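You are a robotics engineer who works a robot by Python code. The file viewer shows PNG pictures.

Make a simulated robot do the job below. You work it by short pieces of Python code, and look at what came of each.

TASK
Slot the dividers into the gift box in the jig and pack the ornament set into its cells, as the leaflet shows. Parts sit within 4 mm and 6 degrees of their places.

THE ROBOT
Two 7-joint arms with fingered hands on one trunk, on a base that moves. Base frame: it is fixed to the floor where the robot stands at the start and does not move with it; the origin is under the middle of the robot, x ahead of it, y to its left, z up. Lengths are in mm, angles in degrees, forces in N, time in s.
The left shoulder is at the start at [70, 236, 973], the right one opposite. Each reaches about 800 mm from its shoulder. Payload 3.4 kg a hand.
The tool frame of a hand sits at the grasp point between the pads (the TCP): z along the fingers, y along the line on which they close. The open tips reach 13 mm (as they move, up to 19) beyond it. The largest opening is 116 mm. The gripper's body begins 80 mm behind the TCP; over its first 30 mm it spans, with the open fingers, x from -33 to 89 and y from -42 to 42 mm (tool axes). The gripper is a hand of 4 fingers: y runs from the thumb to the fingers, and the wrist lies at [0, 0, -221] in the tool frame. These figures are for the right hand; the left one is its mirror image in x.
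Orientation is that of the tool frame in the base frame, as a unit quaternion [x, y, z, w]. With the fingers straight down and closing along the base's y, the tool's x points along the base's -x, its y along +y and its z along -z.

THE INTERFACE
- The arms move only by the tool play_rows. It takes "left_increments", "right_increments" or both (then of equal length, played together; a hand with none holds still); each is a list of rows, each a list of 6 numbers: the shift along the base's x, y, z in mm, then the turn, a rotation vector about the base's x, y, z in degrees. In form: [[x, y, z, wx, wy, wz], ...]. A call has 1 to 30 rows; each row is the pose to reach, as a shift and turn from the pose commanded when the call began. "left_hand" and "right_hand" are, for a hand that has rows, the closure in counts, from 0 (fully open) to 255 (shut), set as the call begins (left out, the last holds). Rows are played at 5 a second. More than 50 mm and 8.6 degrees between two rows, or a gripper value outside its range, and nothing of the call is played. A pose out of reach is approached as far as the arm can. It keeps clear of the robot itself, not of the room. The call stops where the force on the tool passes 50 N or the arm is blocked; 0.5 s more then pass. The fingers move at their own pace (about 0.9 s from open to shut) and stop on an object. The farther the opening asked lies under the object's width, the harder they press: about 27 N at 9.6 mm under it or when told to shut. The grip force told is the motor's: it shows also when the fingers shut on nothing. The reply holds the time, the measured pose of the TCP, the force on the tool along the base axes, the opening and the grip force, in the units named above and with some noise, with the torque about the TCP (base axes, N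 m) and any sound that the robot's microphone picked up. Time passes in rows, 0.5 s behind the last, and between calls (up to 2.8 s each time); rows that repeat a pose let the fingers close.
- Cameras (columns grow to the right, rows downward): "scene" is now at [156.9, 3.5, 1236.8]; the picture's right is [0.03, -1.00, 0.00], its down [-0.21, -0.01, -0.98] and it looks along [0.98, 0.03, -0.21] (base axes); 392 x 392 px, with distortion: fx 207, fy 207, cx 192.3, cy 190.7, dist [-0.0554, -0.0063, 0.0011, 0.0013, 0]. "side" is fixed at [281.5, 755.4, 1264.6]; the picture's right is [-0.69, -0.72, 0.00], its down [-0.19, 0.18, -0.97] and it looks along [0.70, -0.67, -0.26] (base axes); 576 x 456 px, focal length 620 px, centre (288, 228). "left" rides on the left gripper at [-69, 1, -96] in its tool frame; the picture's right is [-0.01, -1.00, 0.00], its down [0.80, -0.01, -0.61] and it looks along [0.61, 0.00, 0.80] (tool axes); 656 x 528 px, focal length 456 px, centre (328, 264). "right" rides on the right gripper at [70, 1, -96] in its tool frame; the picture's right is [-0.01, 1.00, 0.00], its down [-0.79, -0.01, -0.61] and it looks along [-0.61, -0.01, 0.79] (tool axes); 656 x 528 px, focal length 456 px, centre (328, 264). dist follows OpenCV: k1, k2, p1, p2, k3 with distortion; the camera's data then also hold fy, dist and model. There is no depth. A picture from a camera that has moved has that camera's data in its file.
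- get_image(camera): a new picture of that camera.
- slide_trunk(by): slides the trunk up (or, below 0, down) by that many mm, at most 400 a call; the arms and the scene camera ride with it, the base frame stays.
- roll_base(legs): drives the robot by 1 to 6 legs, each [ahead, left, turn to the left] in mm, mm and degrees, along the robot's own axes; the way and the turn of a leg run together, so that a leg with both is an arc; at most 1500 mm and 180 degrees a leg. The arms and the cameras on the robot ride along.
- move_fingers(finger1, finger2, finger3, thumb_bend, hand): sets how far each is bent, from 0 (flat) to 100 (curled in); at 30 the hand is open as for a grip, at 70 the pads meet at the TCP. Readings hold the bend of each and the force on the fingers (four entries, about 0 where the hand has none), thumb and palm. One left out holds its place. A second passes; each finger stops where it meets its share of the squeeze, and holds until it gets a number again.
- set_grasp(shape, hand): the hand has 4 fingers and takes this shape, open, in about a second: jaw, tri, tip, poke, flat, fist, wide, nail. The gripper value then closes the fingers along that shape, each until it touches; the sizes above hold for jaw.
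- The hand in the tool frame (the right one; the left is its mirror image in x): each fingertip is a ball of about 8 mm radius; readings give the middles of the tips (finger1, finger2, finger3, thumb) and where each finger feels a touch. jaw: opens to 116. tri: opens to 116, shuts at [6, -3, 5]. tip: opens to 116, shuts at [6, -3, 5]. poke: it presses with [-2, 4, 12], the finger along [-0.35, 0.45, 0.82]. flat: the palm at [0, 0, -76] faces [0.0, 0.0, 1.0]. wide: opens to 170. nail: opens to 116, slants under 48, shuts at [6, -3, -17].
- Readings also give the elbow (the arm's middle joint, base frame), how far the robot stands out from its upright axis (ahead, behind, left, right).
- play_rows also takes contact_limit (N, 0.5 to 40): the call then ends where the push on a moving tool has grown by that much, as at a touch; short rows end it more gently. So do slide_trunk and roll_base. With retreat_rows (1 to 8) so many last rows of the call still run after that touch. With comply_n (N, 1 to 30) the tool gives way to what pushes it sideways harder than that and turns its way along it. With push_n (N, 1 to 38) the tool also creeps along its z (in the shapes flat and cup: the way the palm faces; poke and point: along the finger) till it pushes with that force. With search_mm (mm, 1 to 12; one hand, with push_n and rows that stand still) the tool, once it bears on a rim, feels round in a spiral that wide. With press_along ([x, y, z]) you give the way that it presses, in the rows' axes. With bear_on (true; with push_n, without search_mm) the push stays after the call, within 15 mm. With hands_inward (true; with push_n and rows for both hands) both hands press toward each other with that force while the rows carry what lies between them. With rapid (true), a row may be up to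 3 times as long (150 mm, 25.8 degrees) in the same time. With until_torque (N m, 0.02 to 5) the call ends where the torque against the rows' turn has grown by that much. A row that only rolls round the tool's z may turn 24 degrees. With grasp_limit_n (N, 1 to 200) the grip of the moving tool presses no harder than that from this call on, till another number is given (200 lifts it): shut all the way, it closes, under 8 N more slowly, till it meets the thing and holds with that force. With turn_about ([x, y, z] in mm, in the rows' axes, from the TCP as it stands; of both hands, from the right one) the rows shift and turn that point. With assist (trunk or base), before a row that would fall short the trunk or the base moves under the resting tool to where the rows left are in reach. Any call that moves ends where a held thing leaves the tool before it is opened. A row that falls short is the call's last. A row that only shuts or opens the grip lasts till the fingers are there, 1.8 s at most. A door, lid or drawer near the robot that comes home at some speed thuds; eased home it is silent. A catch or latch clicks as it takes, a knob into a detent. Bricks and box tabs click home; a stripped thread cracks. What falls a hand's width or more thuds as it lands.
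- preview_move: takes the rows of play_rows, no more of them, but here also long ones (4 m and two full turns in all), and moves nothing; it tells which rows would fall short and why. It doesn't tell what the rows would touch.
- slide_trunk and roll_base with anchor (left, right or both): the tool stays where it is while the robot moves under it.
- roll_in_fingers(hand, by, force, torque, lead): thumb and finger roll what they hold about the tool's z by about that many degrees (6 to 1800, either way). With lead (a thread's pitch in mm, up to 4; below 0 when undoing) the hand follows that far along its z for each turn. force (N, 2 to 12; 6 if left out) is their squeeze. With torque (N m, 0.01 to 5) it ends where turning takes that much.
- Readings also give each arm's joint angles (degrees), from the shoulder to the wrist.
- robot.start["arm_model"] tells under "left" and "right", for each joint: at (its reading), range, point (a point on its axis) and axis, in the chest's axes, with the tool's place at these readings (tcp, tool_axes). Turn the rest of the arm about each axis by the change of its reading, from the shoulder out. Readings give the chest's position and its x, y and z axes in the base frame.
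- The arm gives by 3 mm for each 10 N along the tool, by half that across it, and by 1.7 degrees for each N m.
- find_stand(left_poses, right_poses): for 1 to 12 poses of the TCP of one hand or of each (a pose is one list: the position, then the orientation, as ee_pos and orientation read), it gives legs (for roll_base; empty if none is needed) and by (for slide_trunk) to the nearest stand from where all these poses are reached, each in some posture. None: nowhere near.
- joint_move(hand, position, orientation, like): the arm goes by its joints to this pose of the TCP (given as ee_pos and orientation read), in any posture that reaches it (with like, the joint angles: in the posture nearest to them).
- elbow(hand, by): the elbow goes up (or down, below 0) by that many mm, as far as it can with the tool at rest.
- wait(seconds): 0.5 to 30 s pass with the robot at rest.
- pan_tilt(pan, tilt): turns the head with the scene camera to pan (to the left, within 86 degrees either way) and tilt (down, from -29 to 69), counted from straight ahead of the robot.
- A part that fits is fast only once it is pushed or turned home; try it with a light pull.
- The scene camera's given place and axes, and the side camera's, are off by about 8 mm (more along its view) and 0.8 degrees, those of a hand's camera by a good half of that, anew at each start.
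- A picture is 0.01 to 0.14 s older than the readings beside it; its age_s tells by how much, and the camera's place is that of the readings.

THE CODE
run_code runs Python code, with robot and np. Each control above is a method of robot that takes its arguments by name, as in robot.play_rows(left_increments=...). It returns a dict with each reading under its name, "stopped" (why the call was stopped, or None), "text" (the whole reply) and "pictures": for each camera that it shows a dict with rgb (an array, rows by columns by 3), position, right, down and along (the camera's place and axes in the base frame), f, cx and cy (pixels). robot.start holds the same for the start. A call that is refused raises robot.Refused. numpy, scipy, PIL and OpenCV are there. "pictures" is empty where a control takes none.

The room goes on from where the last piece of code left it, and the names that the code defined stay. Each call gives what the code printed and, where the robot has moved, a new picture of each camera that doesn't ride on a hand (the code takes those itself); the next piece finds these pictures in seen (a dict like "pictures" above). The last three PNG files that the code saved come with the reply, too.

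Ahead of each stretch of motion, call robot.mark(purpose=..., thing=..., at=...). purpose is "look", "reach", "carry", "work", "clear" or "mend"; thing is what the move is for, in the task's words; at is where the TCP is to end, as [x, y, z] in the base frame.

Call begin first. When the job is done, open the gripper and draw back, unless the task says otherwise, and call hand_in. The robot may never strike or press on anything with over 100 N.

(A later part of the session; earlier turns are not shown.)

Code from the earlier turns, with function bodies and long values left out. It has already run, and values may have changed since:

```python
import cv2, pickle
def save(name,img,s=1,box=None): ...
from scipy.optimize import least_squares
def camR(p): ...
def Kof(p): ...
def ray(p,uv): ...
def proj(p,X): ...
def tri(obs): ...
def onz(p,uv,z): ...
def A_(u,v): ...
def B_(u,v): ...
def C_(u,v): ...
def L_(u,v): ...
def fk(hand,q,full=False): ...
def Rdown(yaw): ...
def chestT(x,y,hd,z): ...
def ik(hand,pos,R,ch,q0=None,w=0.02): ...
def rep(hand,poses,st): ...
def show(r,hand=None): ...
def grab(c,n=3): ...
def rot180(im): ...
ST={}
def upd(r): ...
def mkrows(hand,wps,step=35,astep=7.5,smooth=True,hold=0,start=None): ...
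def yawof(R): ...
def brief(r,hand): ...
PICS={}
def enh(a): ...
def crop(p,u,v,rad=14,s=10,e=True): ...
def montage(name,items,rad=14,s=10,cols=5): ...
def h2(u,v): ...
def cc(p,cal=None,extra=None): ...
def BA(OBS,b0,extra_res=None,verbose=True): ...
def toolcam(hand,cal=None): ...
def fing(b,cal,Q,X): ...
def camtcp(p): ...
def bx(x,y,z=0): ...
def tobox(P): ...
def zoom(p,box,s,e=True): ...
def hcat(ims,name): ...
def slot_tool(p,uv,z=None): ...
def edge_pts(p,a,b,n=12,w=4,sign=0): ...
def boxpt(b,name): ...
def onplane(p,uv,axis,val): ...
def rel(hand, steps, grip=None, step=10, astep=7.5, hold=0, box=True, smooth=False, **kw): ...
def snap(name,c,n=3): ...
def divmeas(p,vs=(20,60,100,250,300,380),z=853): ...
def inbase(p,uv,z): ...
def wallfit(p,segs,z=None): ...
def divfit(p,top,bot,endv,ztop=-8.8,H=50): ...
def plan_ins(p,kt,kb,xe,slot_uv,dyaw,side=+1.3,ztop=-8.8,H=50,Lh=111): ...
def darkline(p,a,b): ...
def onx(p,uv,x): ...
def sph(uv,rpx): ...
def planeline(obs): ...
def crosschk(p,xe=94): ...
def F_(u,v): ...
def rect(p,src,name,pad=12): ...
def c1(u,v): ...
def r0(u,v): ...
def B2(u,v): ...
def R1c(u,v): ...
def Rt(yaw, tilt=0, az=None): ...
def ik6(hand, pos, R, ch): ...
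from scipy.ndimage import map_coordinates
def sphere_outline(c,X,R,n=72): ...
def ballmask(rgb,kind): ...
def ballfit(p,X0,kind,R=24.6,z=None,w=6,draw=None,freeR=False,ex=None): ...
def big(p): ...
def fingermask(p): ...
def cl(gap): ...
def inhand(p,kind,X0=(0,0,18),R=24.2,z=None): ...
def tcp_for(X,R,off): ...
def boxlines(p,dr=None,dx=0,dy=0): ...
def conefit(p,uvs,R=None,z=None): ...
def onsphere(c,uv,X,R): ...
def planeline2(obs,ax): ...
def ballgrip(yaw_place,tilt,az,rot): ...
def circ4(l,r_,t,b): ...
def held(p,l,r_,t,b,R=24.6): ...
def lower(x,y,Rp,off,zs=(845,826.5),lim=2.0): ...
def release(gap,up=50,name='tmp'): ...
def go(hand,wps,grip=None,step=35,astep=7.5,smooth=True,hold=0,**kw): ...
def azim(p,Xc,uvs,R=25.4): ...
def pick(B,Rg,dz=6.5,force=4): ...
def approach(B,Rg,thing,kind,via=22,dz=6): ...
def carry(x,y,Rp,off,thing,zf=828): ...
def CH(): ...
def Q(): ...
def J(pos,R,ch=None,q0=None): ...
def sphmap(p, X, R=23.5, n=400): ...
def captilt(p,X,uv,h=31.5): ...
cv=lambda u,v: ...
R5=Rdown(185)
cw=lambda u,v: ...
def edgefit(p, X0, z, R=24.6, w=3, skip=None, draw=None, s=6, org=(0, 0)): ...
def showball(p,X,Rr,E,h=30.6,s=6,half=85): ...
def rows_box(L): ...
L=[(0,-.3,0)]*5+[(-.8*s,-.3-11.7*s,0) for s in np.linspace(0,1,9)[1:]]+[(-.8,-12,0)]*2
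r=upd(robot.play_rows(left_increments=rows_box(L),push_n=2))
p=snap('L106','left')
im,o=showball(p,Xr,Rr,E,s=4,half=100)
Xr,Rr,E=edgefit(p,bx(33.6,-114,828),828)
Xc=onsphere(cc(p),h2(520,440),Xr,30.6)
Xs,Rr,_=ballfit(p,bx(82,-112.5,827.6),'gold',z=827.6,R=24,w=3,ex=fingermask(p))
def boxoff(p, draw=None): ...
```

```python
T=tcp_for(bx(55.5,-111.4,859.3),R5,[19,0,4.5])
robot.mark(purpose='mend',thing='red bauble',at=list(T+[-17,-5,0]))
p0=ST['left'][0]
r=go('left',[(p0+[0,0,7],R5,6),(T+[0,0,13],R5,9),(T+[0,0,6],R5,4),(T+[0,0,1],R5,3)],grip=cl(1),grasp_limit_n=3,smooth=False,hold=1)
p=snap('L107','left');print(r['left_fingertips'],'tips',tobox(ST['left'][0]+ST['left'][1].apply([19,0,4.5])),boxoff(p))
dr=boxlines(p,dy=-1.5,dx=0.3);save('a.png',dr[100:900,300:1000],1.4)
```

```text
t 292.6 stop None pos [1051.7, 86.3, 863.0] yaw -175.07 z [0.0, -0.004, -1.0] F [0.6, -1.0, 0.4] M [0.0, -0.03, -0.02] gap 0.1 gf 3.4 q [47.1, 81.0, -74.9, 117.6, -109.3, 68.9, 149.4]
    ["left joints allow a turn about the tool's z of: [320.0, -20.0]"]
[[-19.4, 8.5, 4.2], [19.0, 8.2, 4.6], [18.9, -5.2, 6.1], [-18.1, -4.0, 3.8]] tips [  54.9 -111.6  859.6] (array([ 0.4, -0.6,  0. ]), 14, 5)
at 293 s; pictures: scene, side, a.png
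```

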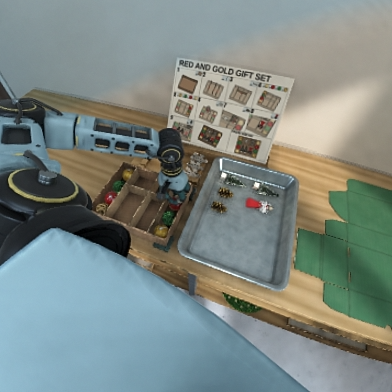

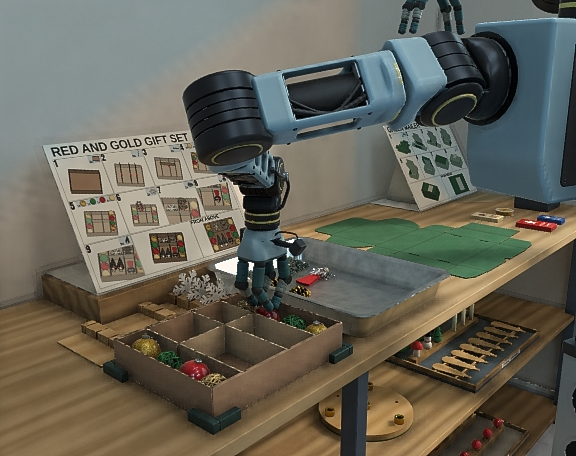

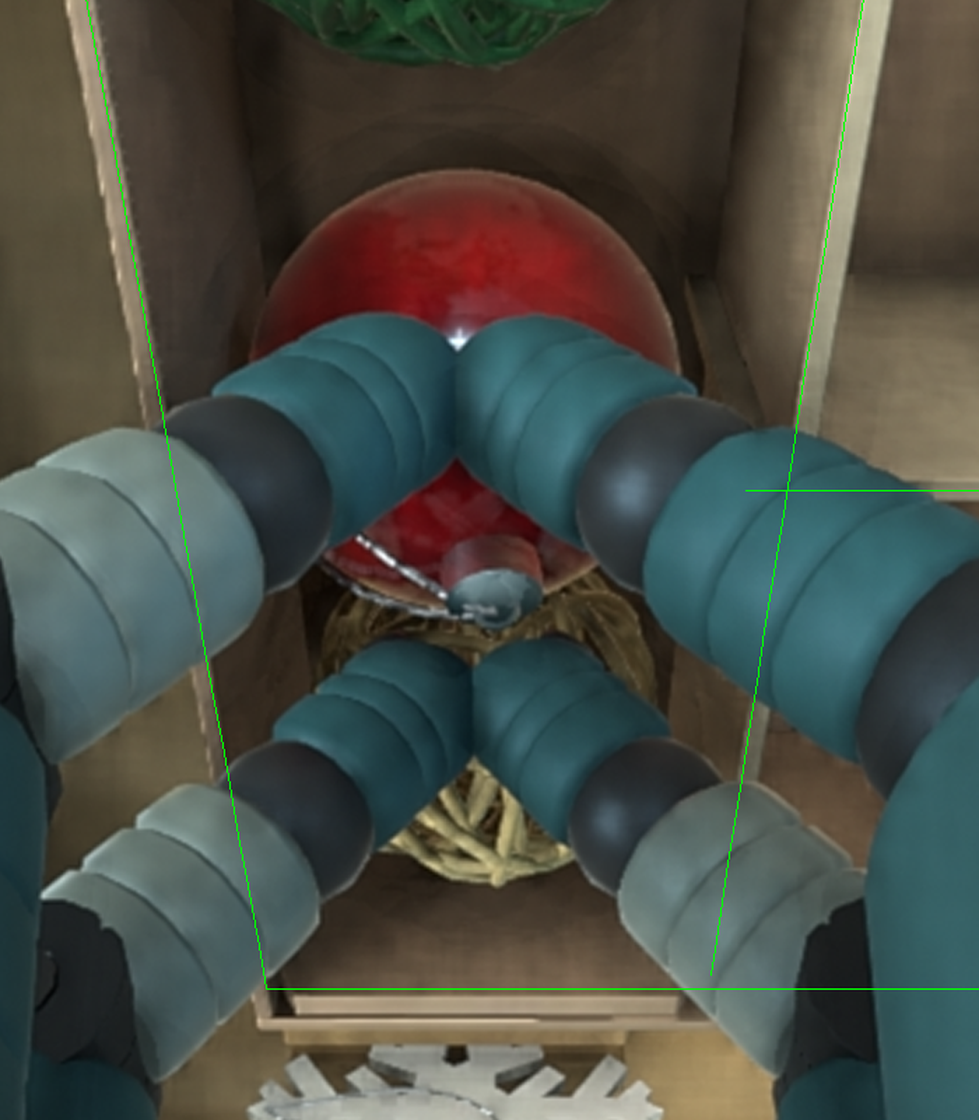

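```python
r=rel('left',[(-2.5,2.3,-0.4),(-16,-2.2,0)],step=1.4,hold=2)
p=snap('L108','left');print(r['left_finger forces'],'tips',tobox(ST['left'][0]+ST['left'][1].apply([19,0,4.5])),boxoff(p))
Xr,Rr,E=edgefit(p,bx(28,-115.5,828),828);print(tobox(Xr),Rr);im,o=showball(p,Xr,Rr,E,s=4,half=100);save('b.png',im);print(o)
```

```text
t 295.7 stop None pos [1037.8, 82.5, 863.5] yaw -175.07 z [0.002, -0.004, -1.0] F [-0.2, 0.4, 1.2] M [0.0, 0.03, -0.01] gap 0.1 gf 2.7 q [46.2, 82.4, -75.3, 120.9, -110.5, 68.4, 151.7]
    ["left joints allow a turn about the tool's z of: [320.0, -20.0]"]
   box [  21.4 -113.8  863.5]
[0.0, 0.1, 0.0, 0.0, 0.1, 0.0] tips [  40.4 -114.3  859.8] (array([-0. , -2. ,  0.1]), 12, 4)
[  26.6 -116.8  828. ] 24.754187330771376
(216, 110)
at 296 s; pictures: scene, side, b.png
```

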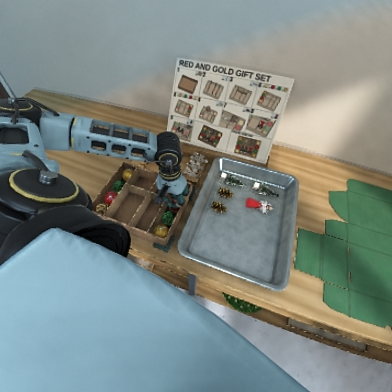

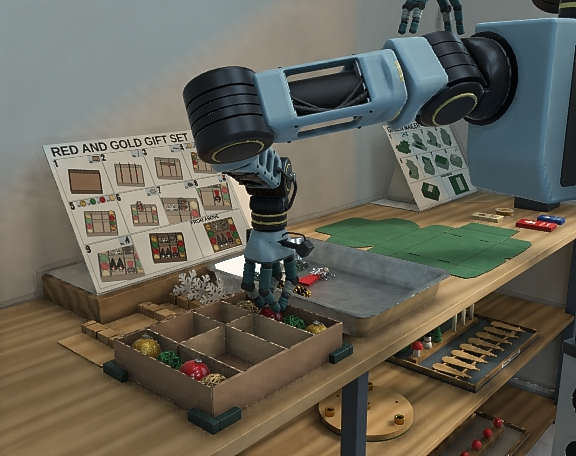

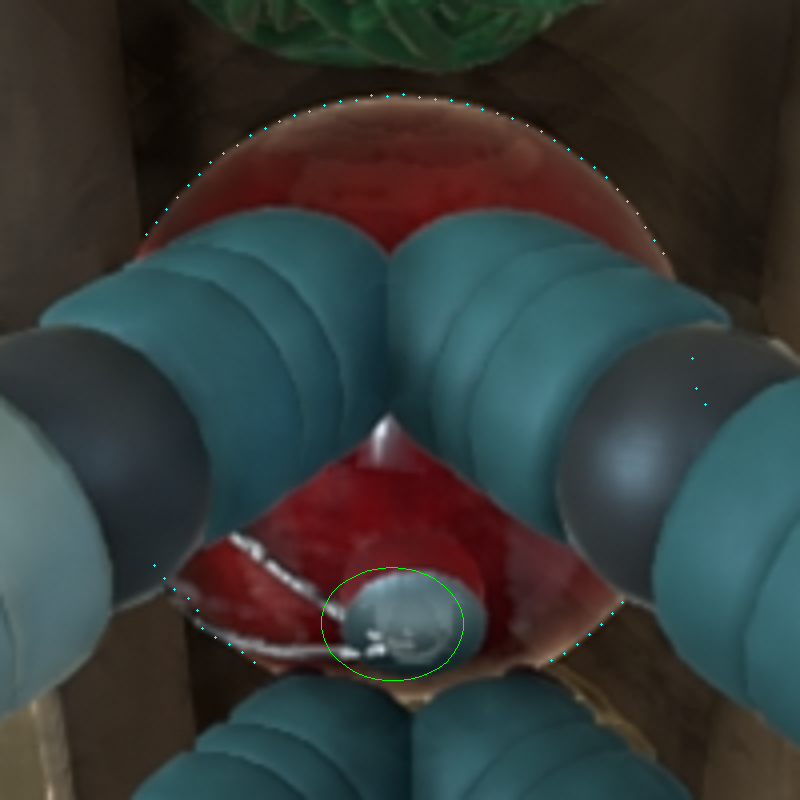

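```python
Rq=Rt(95,5,275)
T=tcp_for(bx(26.8,-115.3+16,859.5),Rq,[19,0,4.5])
robot.mark(purpose='mend',thing='red bauble',at=list(T+[1,-12,0]))
p0=ST['left'][0]
r=go('left',[(p0+[2,0,3],R5,3),(p0+[4,1,16],R5,8),(T+[0,0,19],Rq,12),(T+[0,0,7],Rq,6),(T+[0,0,1.5],Rq,3)],smooth=False,astep=8.4,hold=1)
p=snap('L109','left');print(r['left_fingertips'],'tips',tobox(ST['left'][0]+ST['left'][1].apply([19,0,4.5])),boxoff(p))
Xr,Rr,E=edgefit(p,bx(26.6,-116.5,828),828);print(tobox(Xr),Rr);im,o=showball(p,Xr,Rr,E,s=4,half=100);save('b.png',im);print(o)
save('a.png',boxlines(p,dy=-1.5,dx=0.3))
```

```text
t 299.8 stop None pos [1038.2, 116.6, 866.2] yaw 95.12 z [-0.005, 0.086, -0.996] F [-0.8, 0.5, 0.0] M [0.02, 0.02, -0.02] gap 0.1 gf 2.6 q [44.8, 84.5, -73.9, 120.3, -112.2, 71.6, 60.4]
    ["left joints allow a turn about the tool's z of: [230.0, -110.0]"]
[[-19.4, 8.5, 4.2], [19.3, 6.7, 4.8], [19.8, -5.1, 5.7], [-18.1, -4.0, 3.8]] tips [ 24.6 -99.7 860.1] (array([-1.1, -2.7, -0. ]), 10, 6)
[  25.6 -117.   828. ] 24.684943329527425
(226, 190)
at 300 s; pictures: scene, side, b.png, a.png
```

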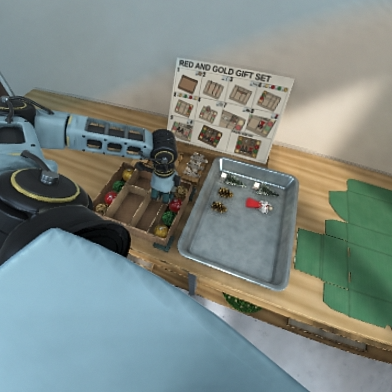

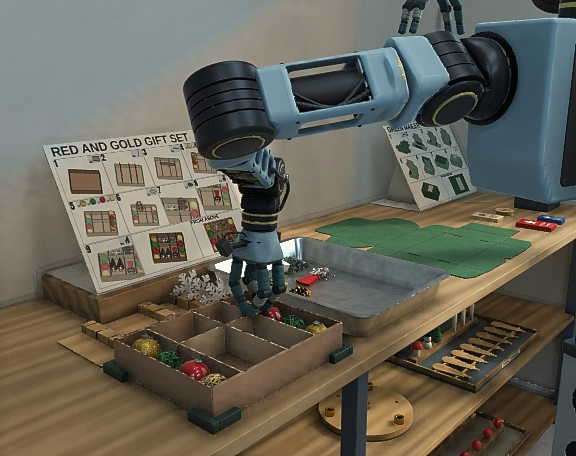

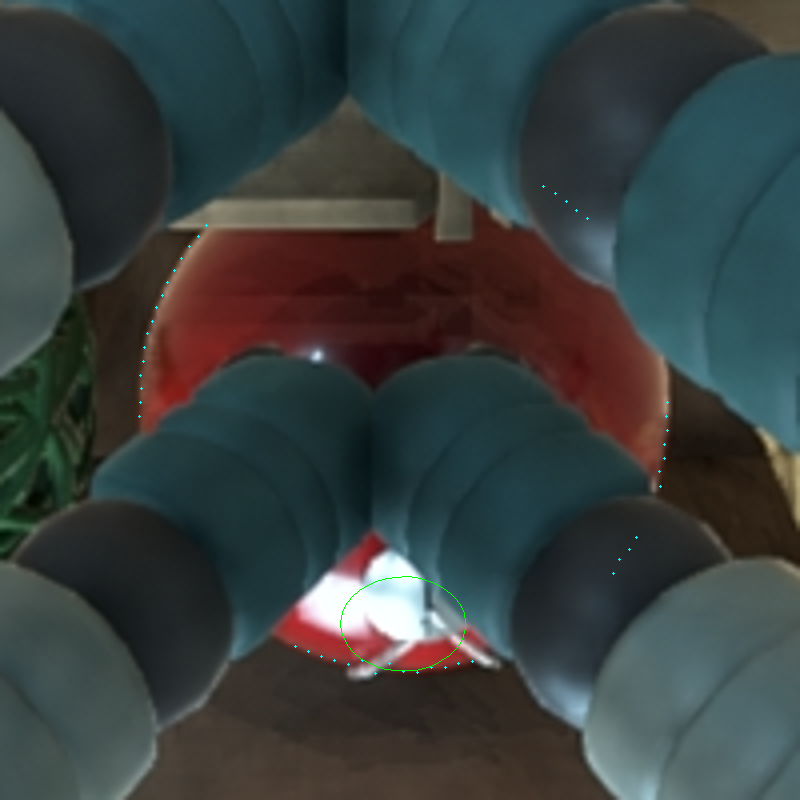

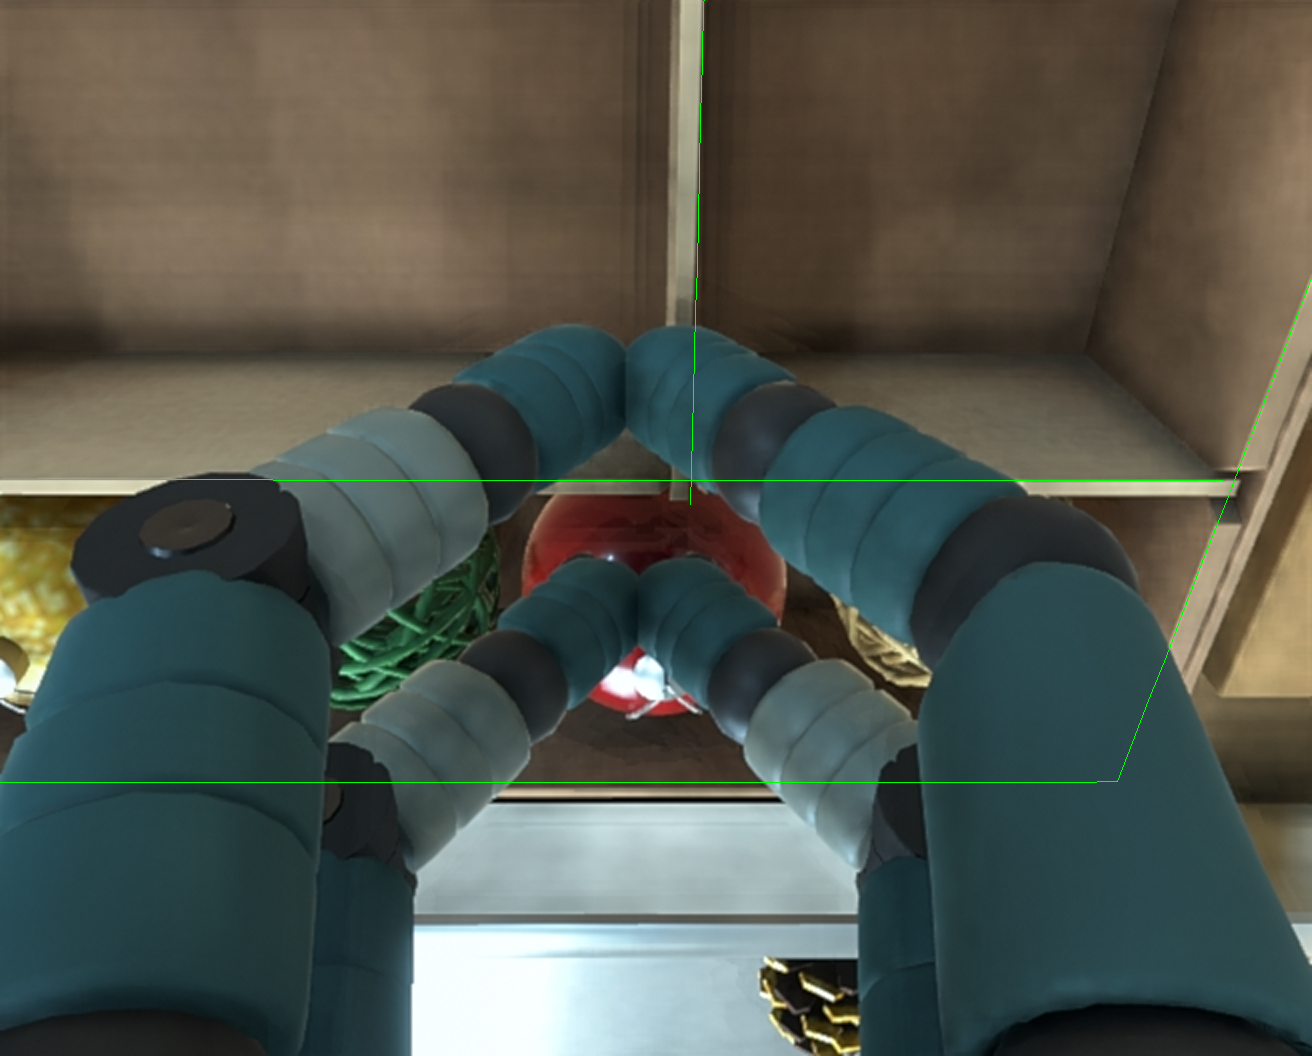

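```python
r=rel('left',[(3.6,-1.5,-0.7)],step=2)
r=rel('left',[(0,-12,-0.4)],step=1.4,hold=1,contact_limit=2.5)
p=snap('L110','left');print(r['left_finger forces'],'tips',tobox(ST['left'][0]+ST['left'][1].apply([19,0,4.5])),boxoff(p))
Xr,Rr,E=edgefit(p,bx(26,-118,828),828);print(tobox(Xr),Rr);im,o=showball(p,Xr,Rr,E,s=4,half=100);save('b.png',im);print(o)
```

```text
t 300.5 stop None pos [1042.3, 115.6, 866.3] yaw 95.28 z [-0.007, 0.087, -0.996] F [-0.5, -0.4, 0.0] M [0.0, 0.01, 0.0] gap 0.1 gf 3.7 q [45.0, 83.8, -73.7, 119.5, -112.0, 72.0, 60.1]
    ["left joints allow a turn about the tool's z of: [230.0, -110.0]"]
   box [ 28.8 -81.2 866.3]
t 301.9 stop stopped in row 5 (left hand): the force on the tool changed by as much as was asked; the commanded pose now lies on the row's line, as far along as the tool got pos [1042.8, 110.8, 865.4] yaw 95.12 z [-0.005, 0.086, -0.996] F [-0.4, 0.7, 2.2] M [-0.04, 0.02, 0.02] gap 0.1 gf 3.1 q [45.0, 83.2, -73.6, 119.4, -112.1, 72.3, 60.4]
    ["left joints allow a turn about the tool's z of: [230.0, -110.0]", "stopped in row 5 (left hand): the force on the tool changed by as much as was asked; the commanded pose now lies on the row's line, as far along as the tool got"]
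   box [ 28.8 -86.  865.4]
[0.1, 0.0, 0.0, 0.0, 0.1, 0.0] tips [  28.8 -104.5  860.2] (array([-1. , -3. , -0.1]), 11, 6)
[  26.3 -117.3  828. ] 24.669271657109693
(216, 180)
at 302 s; pictures: scene, side, b.png
```

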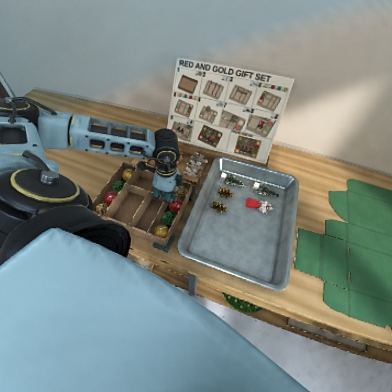

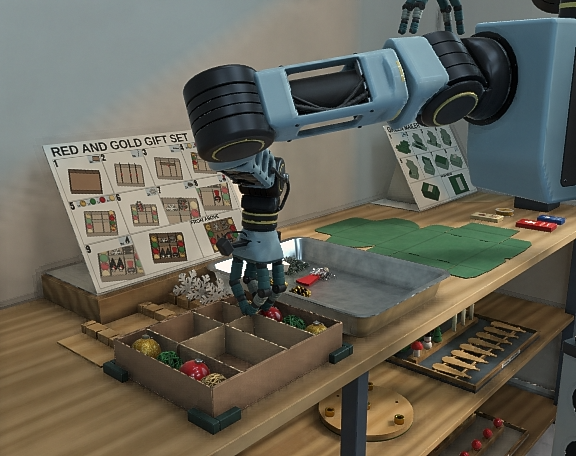

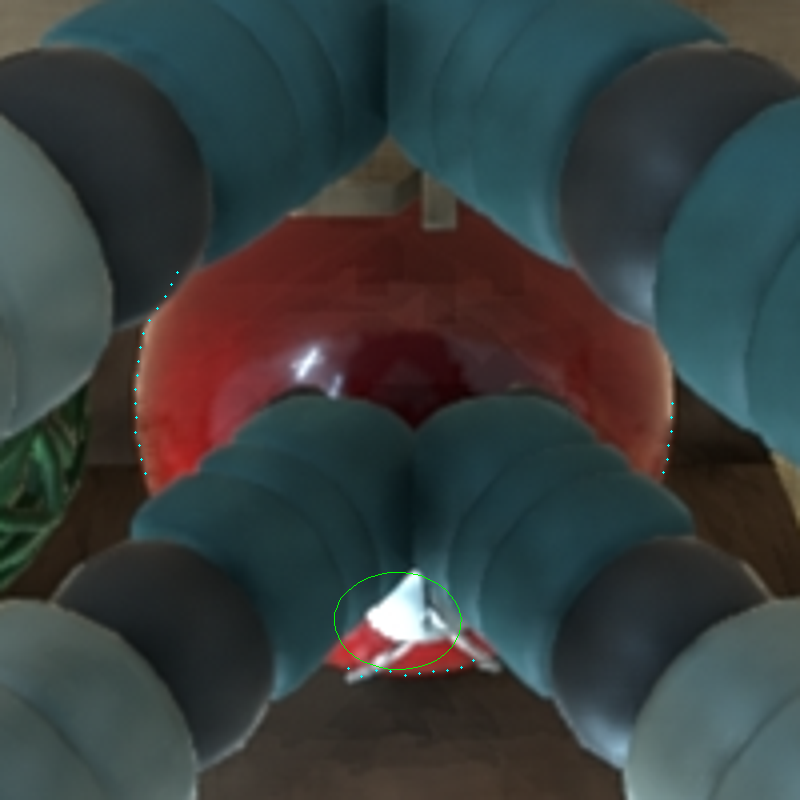

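```python
r=upd(robot.wait(seconds=0.6));print(r['left_force'],r.get('left_mean force'),r['left_moment'],r['left_finger forces'],r.get('left_touch'))
p=snap('L111','left',6);s=snap('S111','side',6);zoom(s,(215,270,315,340),10).save('a.png');zoom(p,(270,280,380,380),9).save('b.png')
```

```text
[-0.8, 1.3, 2.9] [-0.42, 0.46, 2.51] [-0.06, 0.02, -0.02] [0.1, 0.1, 0.1, 0.1, 0.1, 0.0] None
at 303 s; pictures: scene, side, a.png, b.png
```

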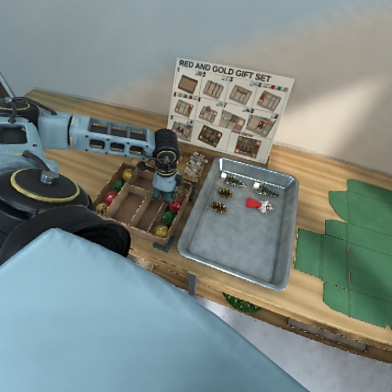

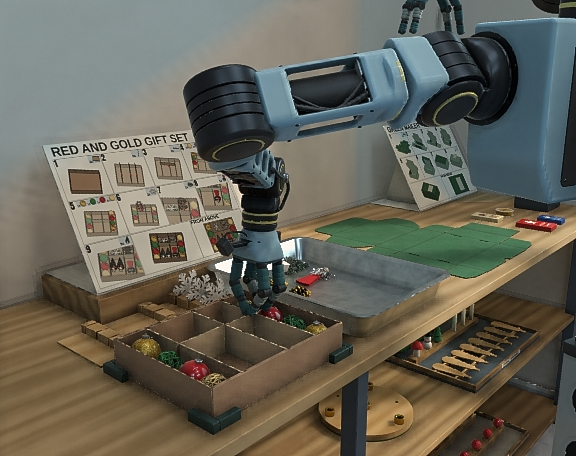

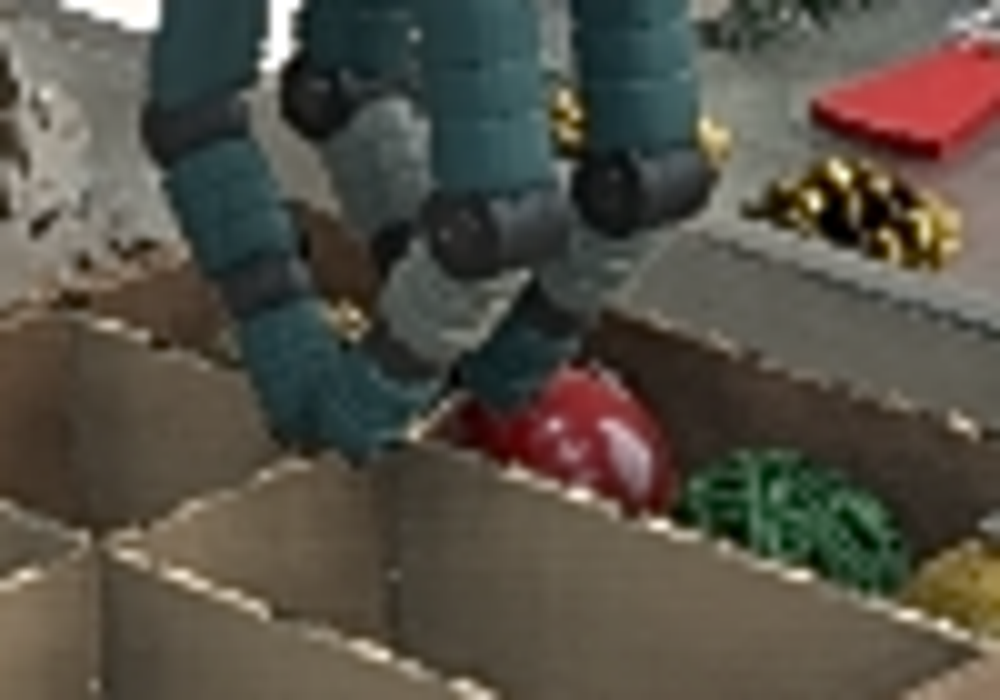

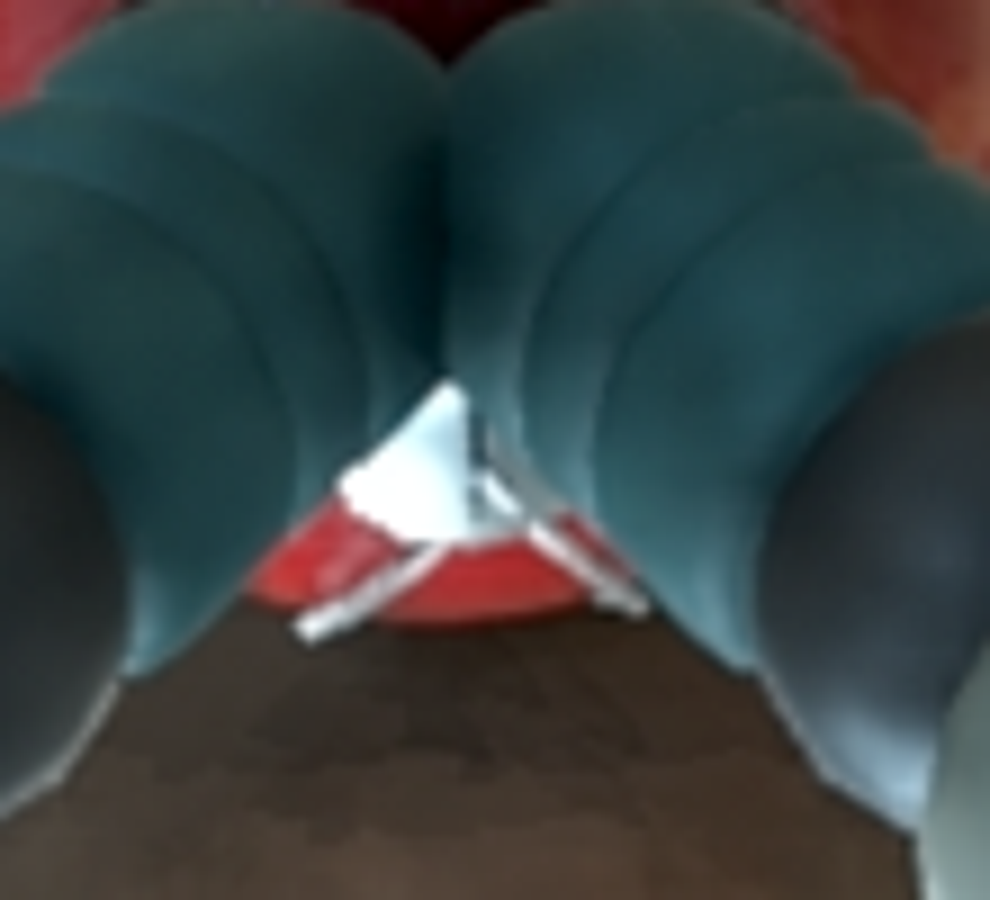

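```python
r=rel('left',[(0,0,0.9)],step=1)
r=rel('left',[(0,-8,0.2)],step=1.2,hold=2,contact_limit=2.2)
p=snap('L112','left');print(r['left_finger forces'],r.get('left_mean force'),'tips',tobox(ST['left'][0]+ST['left'][1].apply([19,0,4.5])),boxoff(p))
Xr,Rr,E=edgefit(p,bx(26,-118,828),828);print(tobox(Xr),Rr);im,o=showball(p,Xr,Rr,E,s=4,half=100);save('b.png',im);print(o)
```

```text
t 302.9 stop None pos [1042.6, 110.9, 865.4] yaw 95.12 z [-0.005, 0.086, -0.996] F [-0.1, -0.5, 1.3] M [-0.02, 0.03, -0.03] gap 0.1 gf 3.0 q [45.0, 83.2, -73.6, 119.4, -112.1, 72.3, 60.4]
    ["left joints allow a turn about the tool's z of: [230.0, -110.0]"]
   box [ 28.6 -85.9 865.4]
t 305.1 stop stopped in row 9 (left hand): the force on the tool changed by as much as was asked; the commanded pose now lies on the row's line, as far along as the tool got pos [1044.9, 106.1, 868.5] yaw 95.12 z [-0.005, 0.086, -0.996] F [-0.1, -0.3, -0.5] M [-0.02, -0.01, 0.0] gap 0.1 gf 3.0 q [45.3, 82.2, -73.2, 119.4, -112.3, 73.4, 61.2]
    ["left joints allow a turn about the tool's z of: [230.0, -110.0]", "stopped in row 9 (left hand): the force on the tool changed by as much as was asked; the commanded pose now lies on the row's line, as far along as the tool got"]
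   box [ 30.5 -90.9 868.5]
[0.0, 0.0, 0.0, 0.0, 0.0, 0.0] [-0.11, 1.19, 1.29] tips [  29.8 -109.6  861.7] (array([-1.3, -2. , -0. ]), 13, 6)
[  27.2 -117.3  828. ] 23.60803835718494
(216, 166)
at 305 s; pictures: scene, side, b.png
```

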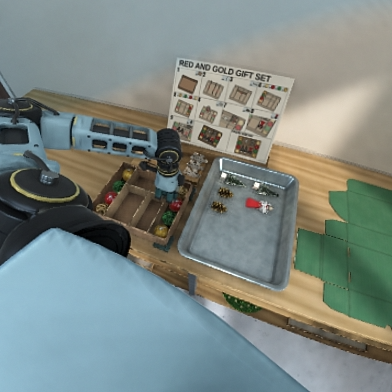

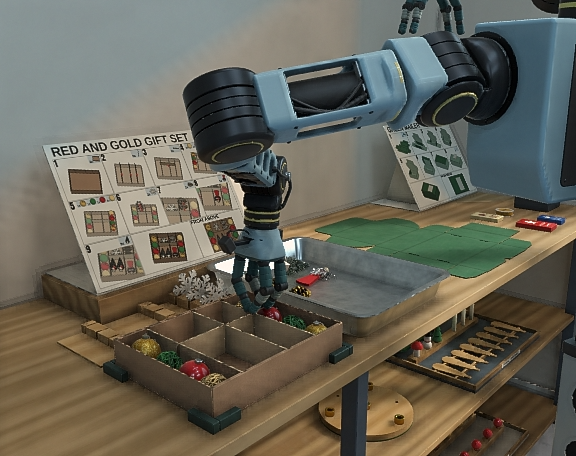

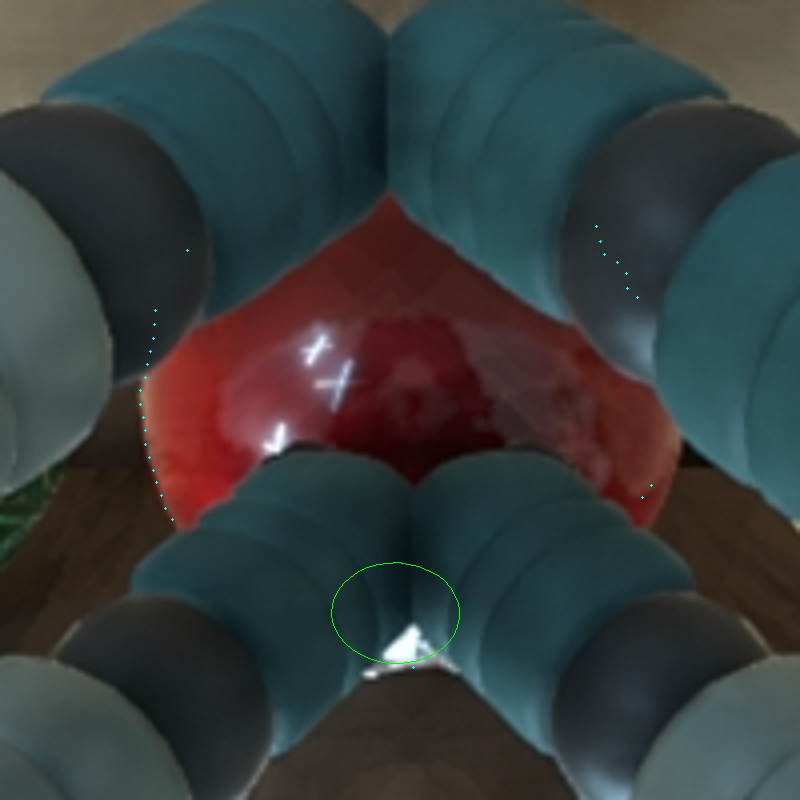

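```python
r=upd(robot.play_rows(left_increments=rows_box([(0,1,.6),(0,1,.8),(0,0,1),(-.5,-6,1),(-1,-14,0.5),(-1,-21,0),(-1,-24,-0.8)]),left_hand=cl(20)));brief(r,'left')
p=snap('L113','left');print(r['left_finger forces'],'tips',tobox(ST['left'][0]+ST['left'][1].apply([19,0,4.5])),boxoff(p))
Xr,Rr,E=edgefit(p,bx(27.5,-118,828),828);print(tobox(Xr),Rr);im,o=showball(p,Xr,Rr,E,s=4,half=100);save('b.png',im);print(o)
save('a.png',boxlines(p,dy=-2.3,dx=-1))
```

```text
t 307.0 stop None pos [1046.1, 82.1, 865.4] yaw 95.29 z [-0.004, 0.088, -0.996] F [0.7, 0.1, 0.2] M [0.03, 0.01, 0.01] gap 19.2 gf 0.1 q [45.7, 77.7, -72.9, 119.2, -114.0, 76.1, 64.5]
    ["left joints allow a turn about the tool's z of: [230.0, -110.0]"]
[0.0, 0.4, 0.1, 0.1, 0.0, 0.0] tips [  29.6 -134.2  859.8] (array([-1. , -2.2, -0.1]), 23, 4)
[  28.5 -116.7  828. ] 24.83084733785947
(219, 106)
at 307 s; pictures: scene, side, b.png, a.png
```

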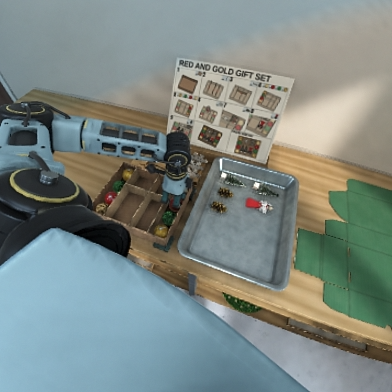

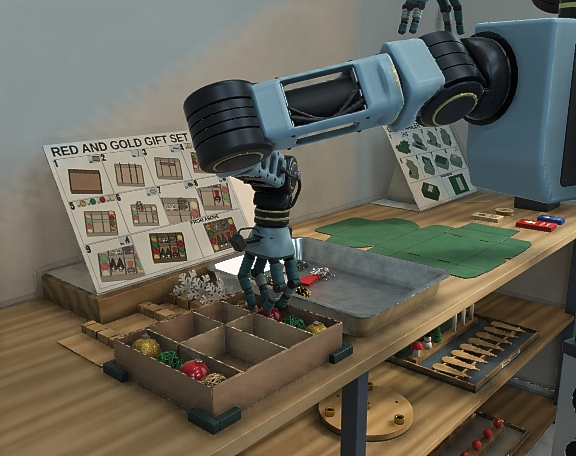

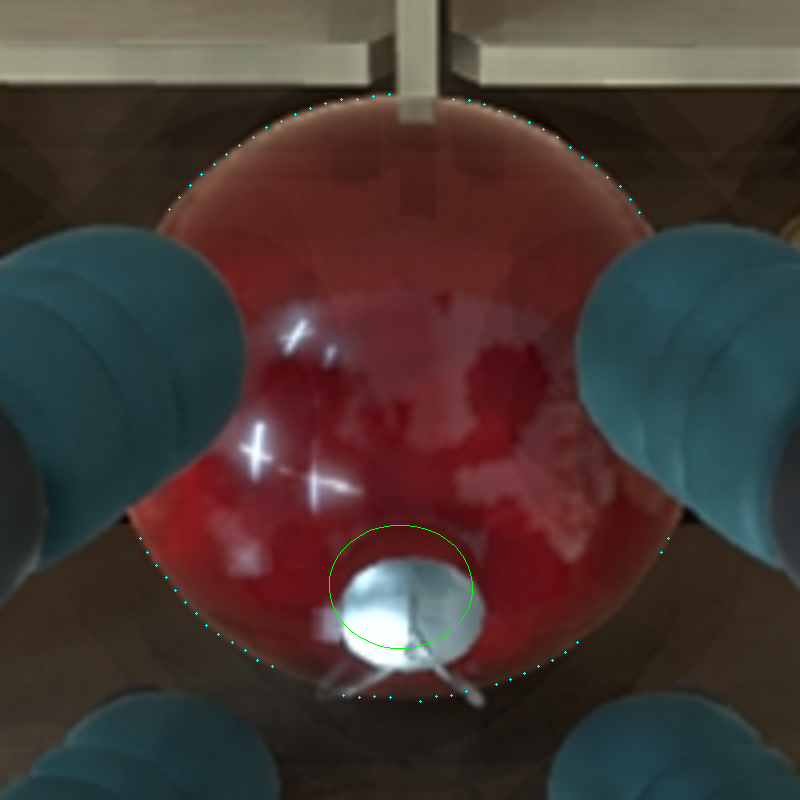

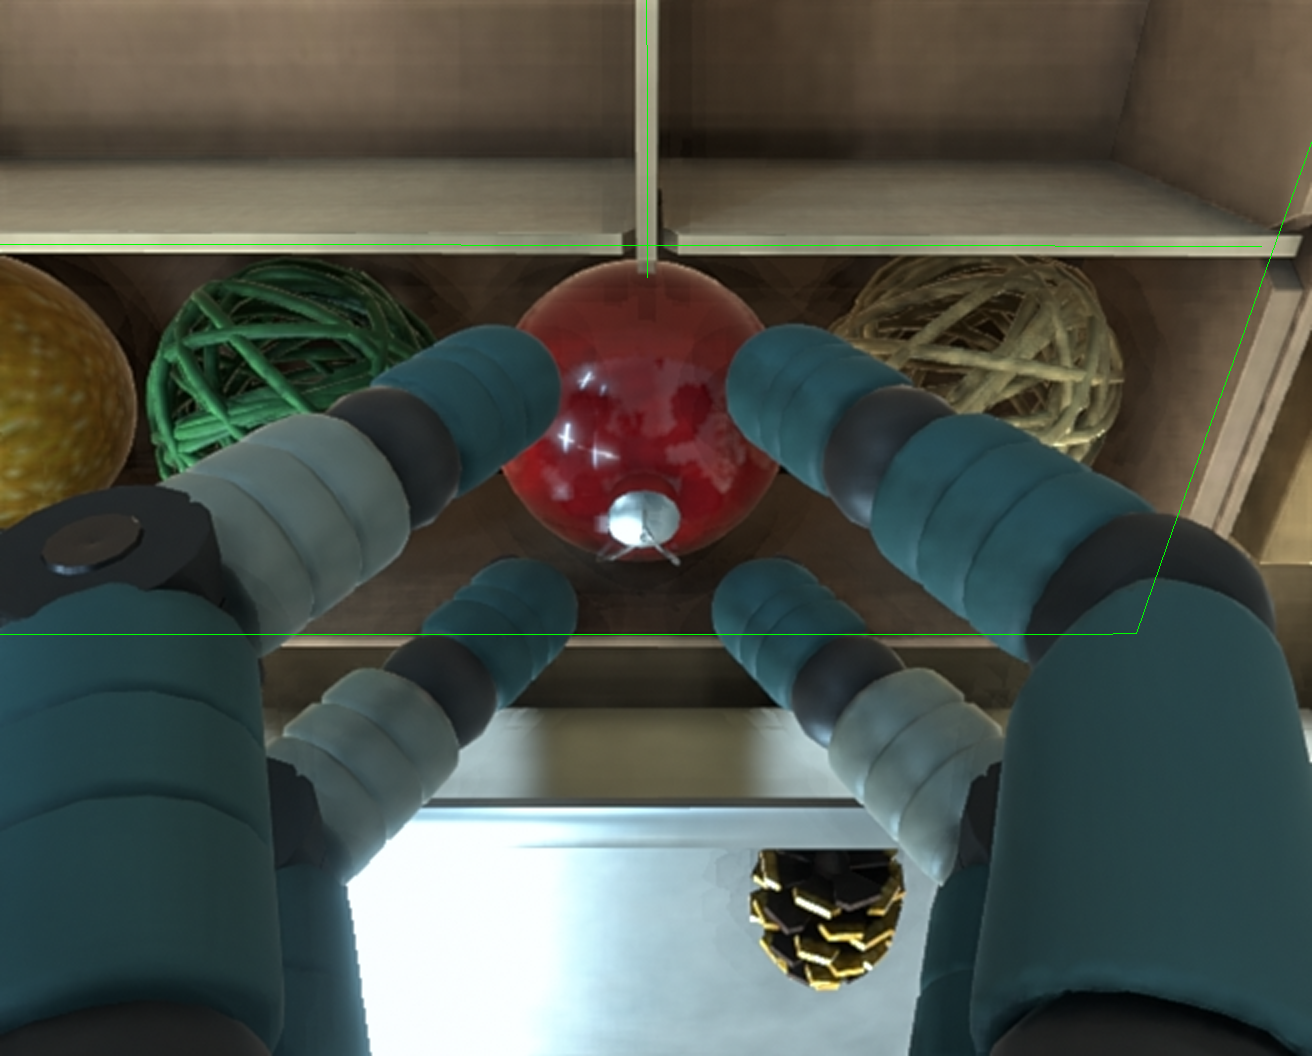

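```python
r=upd(robot.play_rows(left_increments=rows_box([(0,1,0),(0,1.5,0),(0,1.5,0),(0,1.5,0),(0,1.5,0)]),left_hand=cl(1),grasp_limit_n=3));brief(r,'left')
r=rel('left',[(0,1.8,0),(-2,6.3,0)],step=1.1,hold=2)
p=snap('L114','left');print(r['left_fingertips'],r.get('left_mean force'),'tips',tobox(ST['left'][0]+ST['left'][1].apply([19,0,4.5])),boxoff(p))
Xr,Rr,E=edgefit(p,bx(27.5,-114.7,828),828);print(tobox(Xr),Rr);im,o=showball(p,Xr,Rr,E,s=4,half=100);save('b.png',im);print(o)
```

```text
t 308.6 stop None pos [1045.9, 83.5, 866.5] yaw 95.04 z [-0.004, 0.087, -0.996] F [0.4, 0.1, -0.5] M [0.02, 0.02, 0.02] gap 0.0 gf 3.3 q [45.6, 78.1, -72.8, 119.2, -113.8, 75.9, 64.3]
    ["left joints allow a turn about the tool's z of: [230.0, -110.0]"]
t 310.9 stop None pos [1042.9, 89.9, 865.6] yaw 95.04 z [-0.004, 0.087, -0.996] F [-0.3, 0.9, 0.1] M [-0.01, -0.02, -0.01] gap 0.0 gf 3.4 q [45.2, 79.5, -72.9, 120.0, -113.7, 75.1, 63.9]
    ["left joints allow a turn about the tool's z of: [230.0, -110.0]"]
   box [  27.1 -106.8  865.6]
[[-18.7, 8.4, 4.9], [19.8, 5.5, 5.0], [18.8, -6.2, 4.9], [-17.6, -4.4, 4.8]] [0.03, -0.36, 0.17] tips [  27.3 -126.3  859.9] (array([-0.1, -1.9, -0.1]), 21, 5)
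[  28.6 -113.8  828. ] 24.790683943980973
(226, 119)
at 311 s; pictures: scene, side, b.png
```

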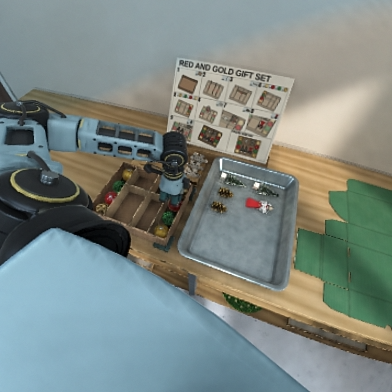

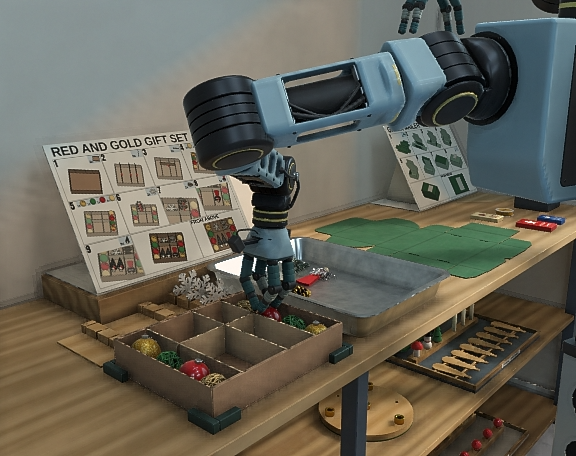

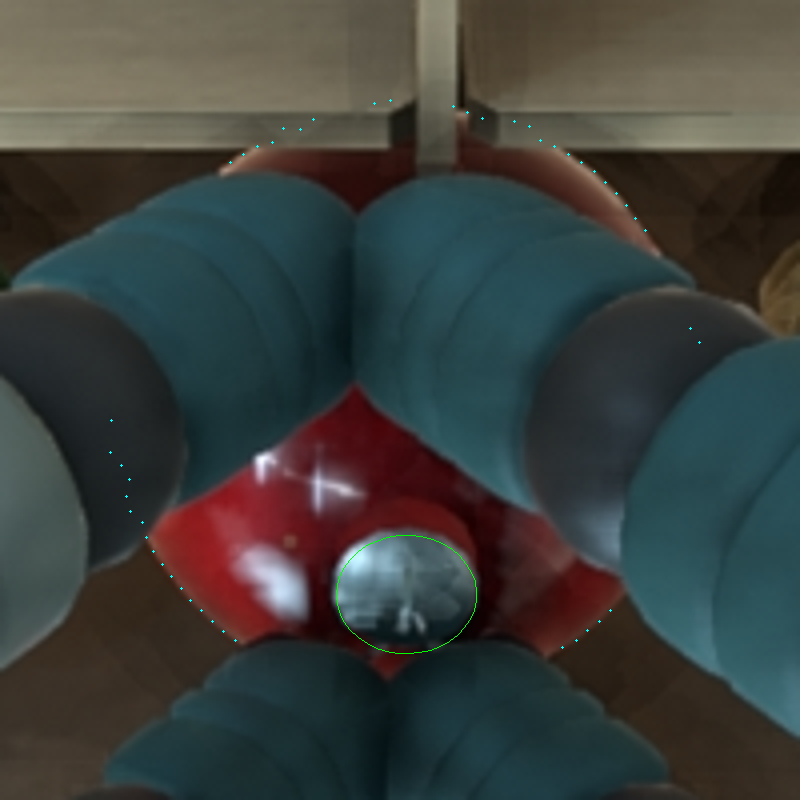

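```python
R9=Rdown(95);T=bx(-28.3,-114.3,873)
robot.mark(purpose='clear',thing='red bauble',at=list(ST['left'][0]+[0,0,13]))
r=upd(robot.play_rows(left_increments=rows_box([(0,-1.2,1),(0,-1.5,6),(-2,-2,14)])))
robot.mark(purpose='mend',thing='green ball',at=list(bx(-28,-110.5,852)))
p0=ST['left'][0]
r=go('left',[(T+[6,0,6],R9,18),(T,R9,6)],grip=cl(21),smooth=False,hold=1)
p=snap('L115','left');bo=boxoff(p);print(r['left_fingertips'],tobox(ST['left'][0]),bo);dr=boxlines(p,dx=bo[0][0],dy=bo[0][1])
Xg,Rr,_=ballfit(p,bx(-28.5,-117,827.3),'green',z=827.3,R=23.6,w=3,draw=dr);print(tobox(Xg));save('a.png',dr)
```

```text
t 313.6 stop None pos [989.1, 77.2, 874.2] yaw 95.11 z [0.004, -0.001, -1.0] F [0.4, 0.1, 0.1] M [0.01, 0.01, 0.02] gap 20.6 gf 0.1 q [41.4, 88.5, -74.1, 132.4, -114.6, 67.2, 69.1]
    ["left joints allow a turn about the tool's z of: [240.0, -100.0]"]
[[-18.7, 19.0, 3.8], [19.7, 18.5, 4.8], [19.1, -17.5, 3.9], [-19.0, -19.0, 5.3]] [ -28.2 -115.2  874.2] (array([-0.1, -1.4,  0. ]), 24, 3)
[ -27.5 -115.8  827.3]
at 314 s; pictures: scene, side, a.png
```

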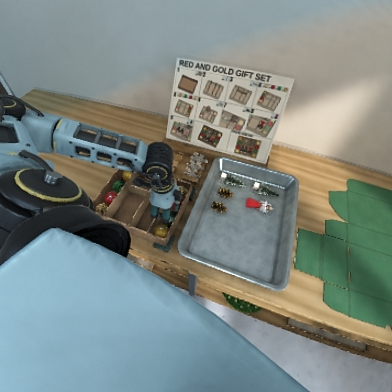

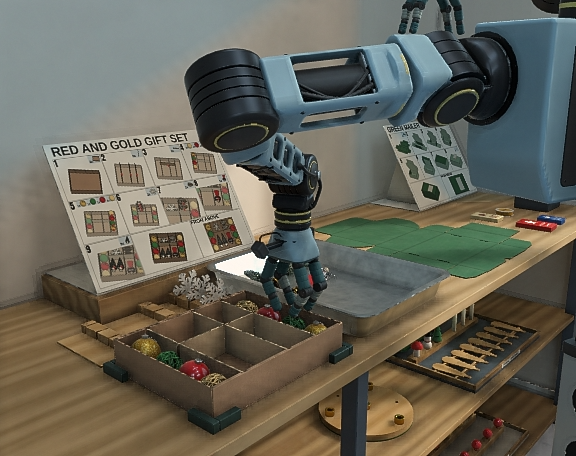

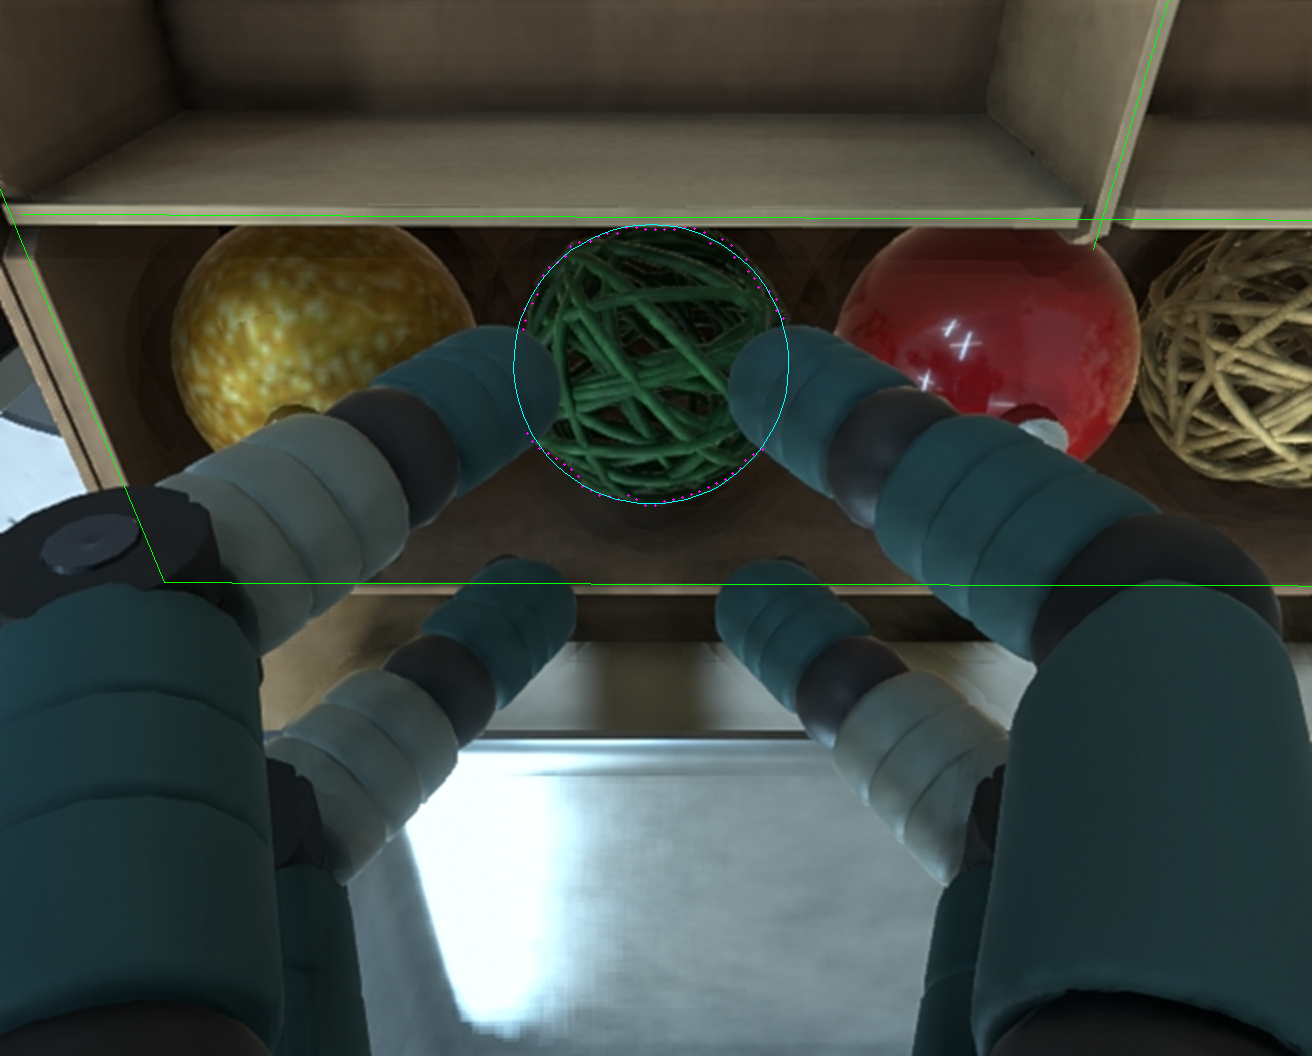

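```python
r=rel('left',[(0.6,2.0,-5),(0.6,2.0,-16)],step=4,contact_limit=1.8)
p=snap('L116','left');bo=boxoff(p);print(r['left_finger forces'],tobox(ST['left'][0]),bo);dr=boxlines(p,dx=bo[0][0],dy=bo[0][1])
Xg,Rr,_=ballfit(p,bx(-27.5,-116,827.3),'green',z=827.3,R=23.6,w=3,draw=dr);print(tobox(Xg));save('a.png',dr)
```

```text
t 315.1 stop None pos [987.5, 79.5, 858.5] yaw 95.11 z [0.006, 0.0, -1.0] F [-0.4, 0.8, 0.5] M [-0.03, 0.03, 0.03] gap 20.6 gf 0.1 q [39.8, 87.4, -75.3, 130.5, -116.6, 65.1, 69.1]
    ["left joints allow a turn about the tool's z of: [240.0, -100.0]"]
   box [ -29.  -112.3  858.5]
[0.0, 0.0, 0.1, 0.0, 0.0, 0.0] [ -29.7 -112.5  858.3] (array([-0.9, -1.9, -0.1]), 21, 4)
[ -28.8 -115.5  827.3]
at 315 s; pictures: scene, side, a.png
```

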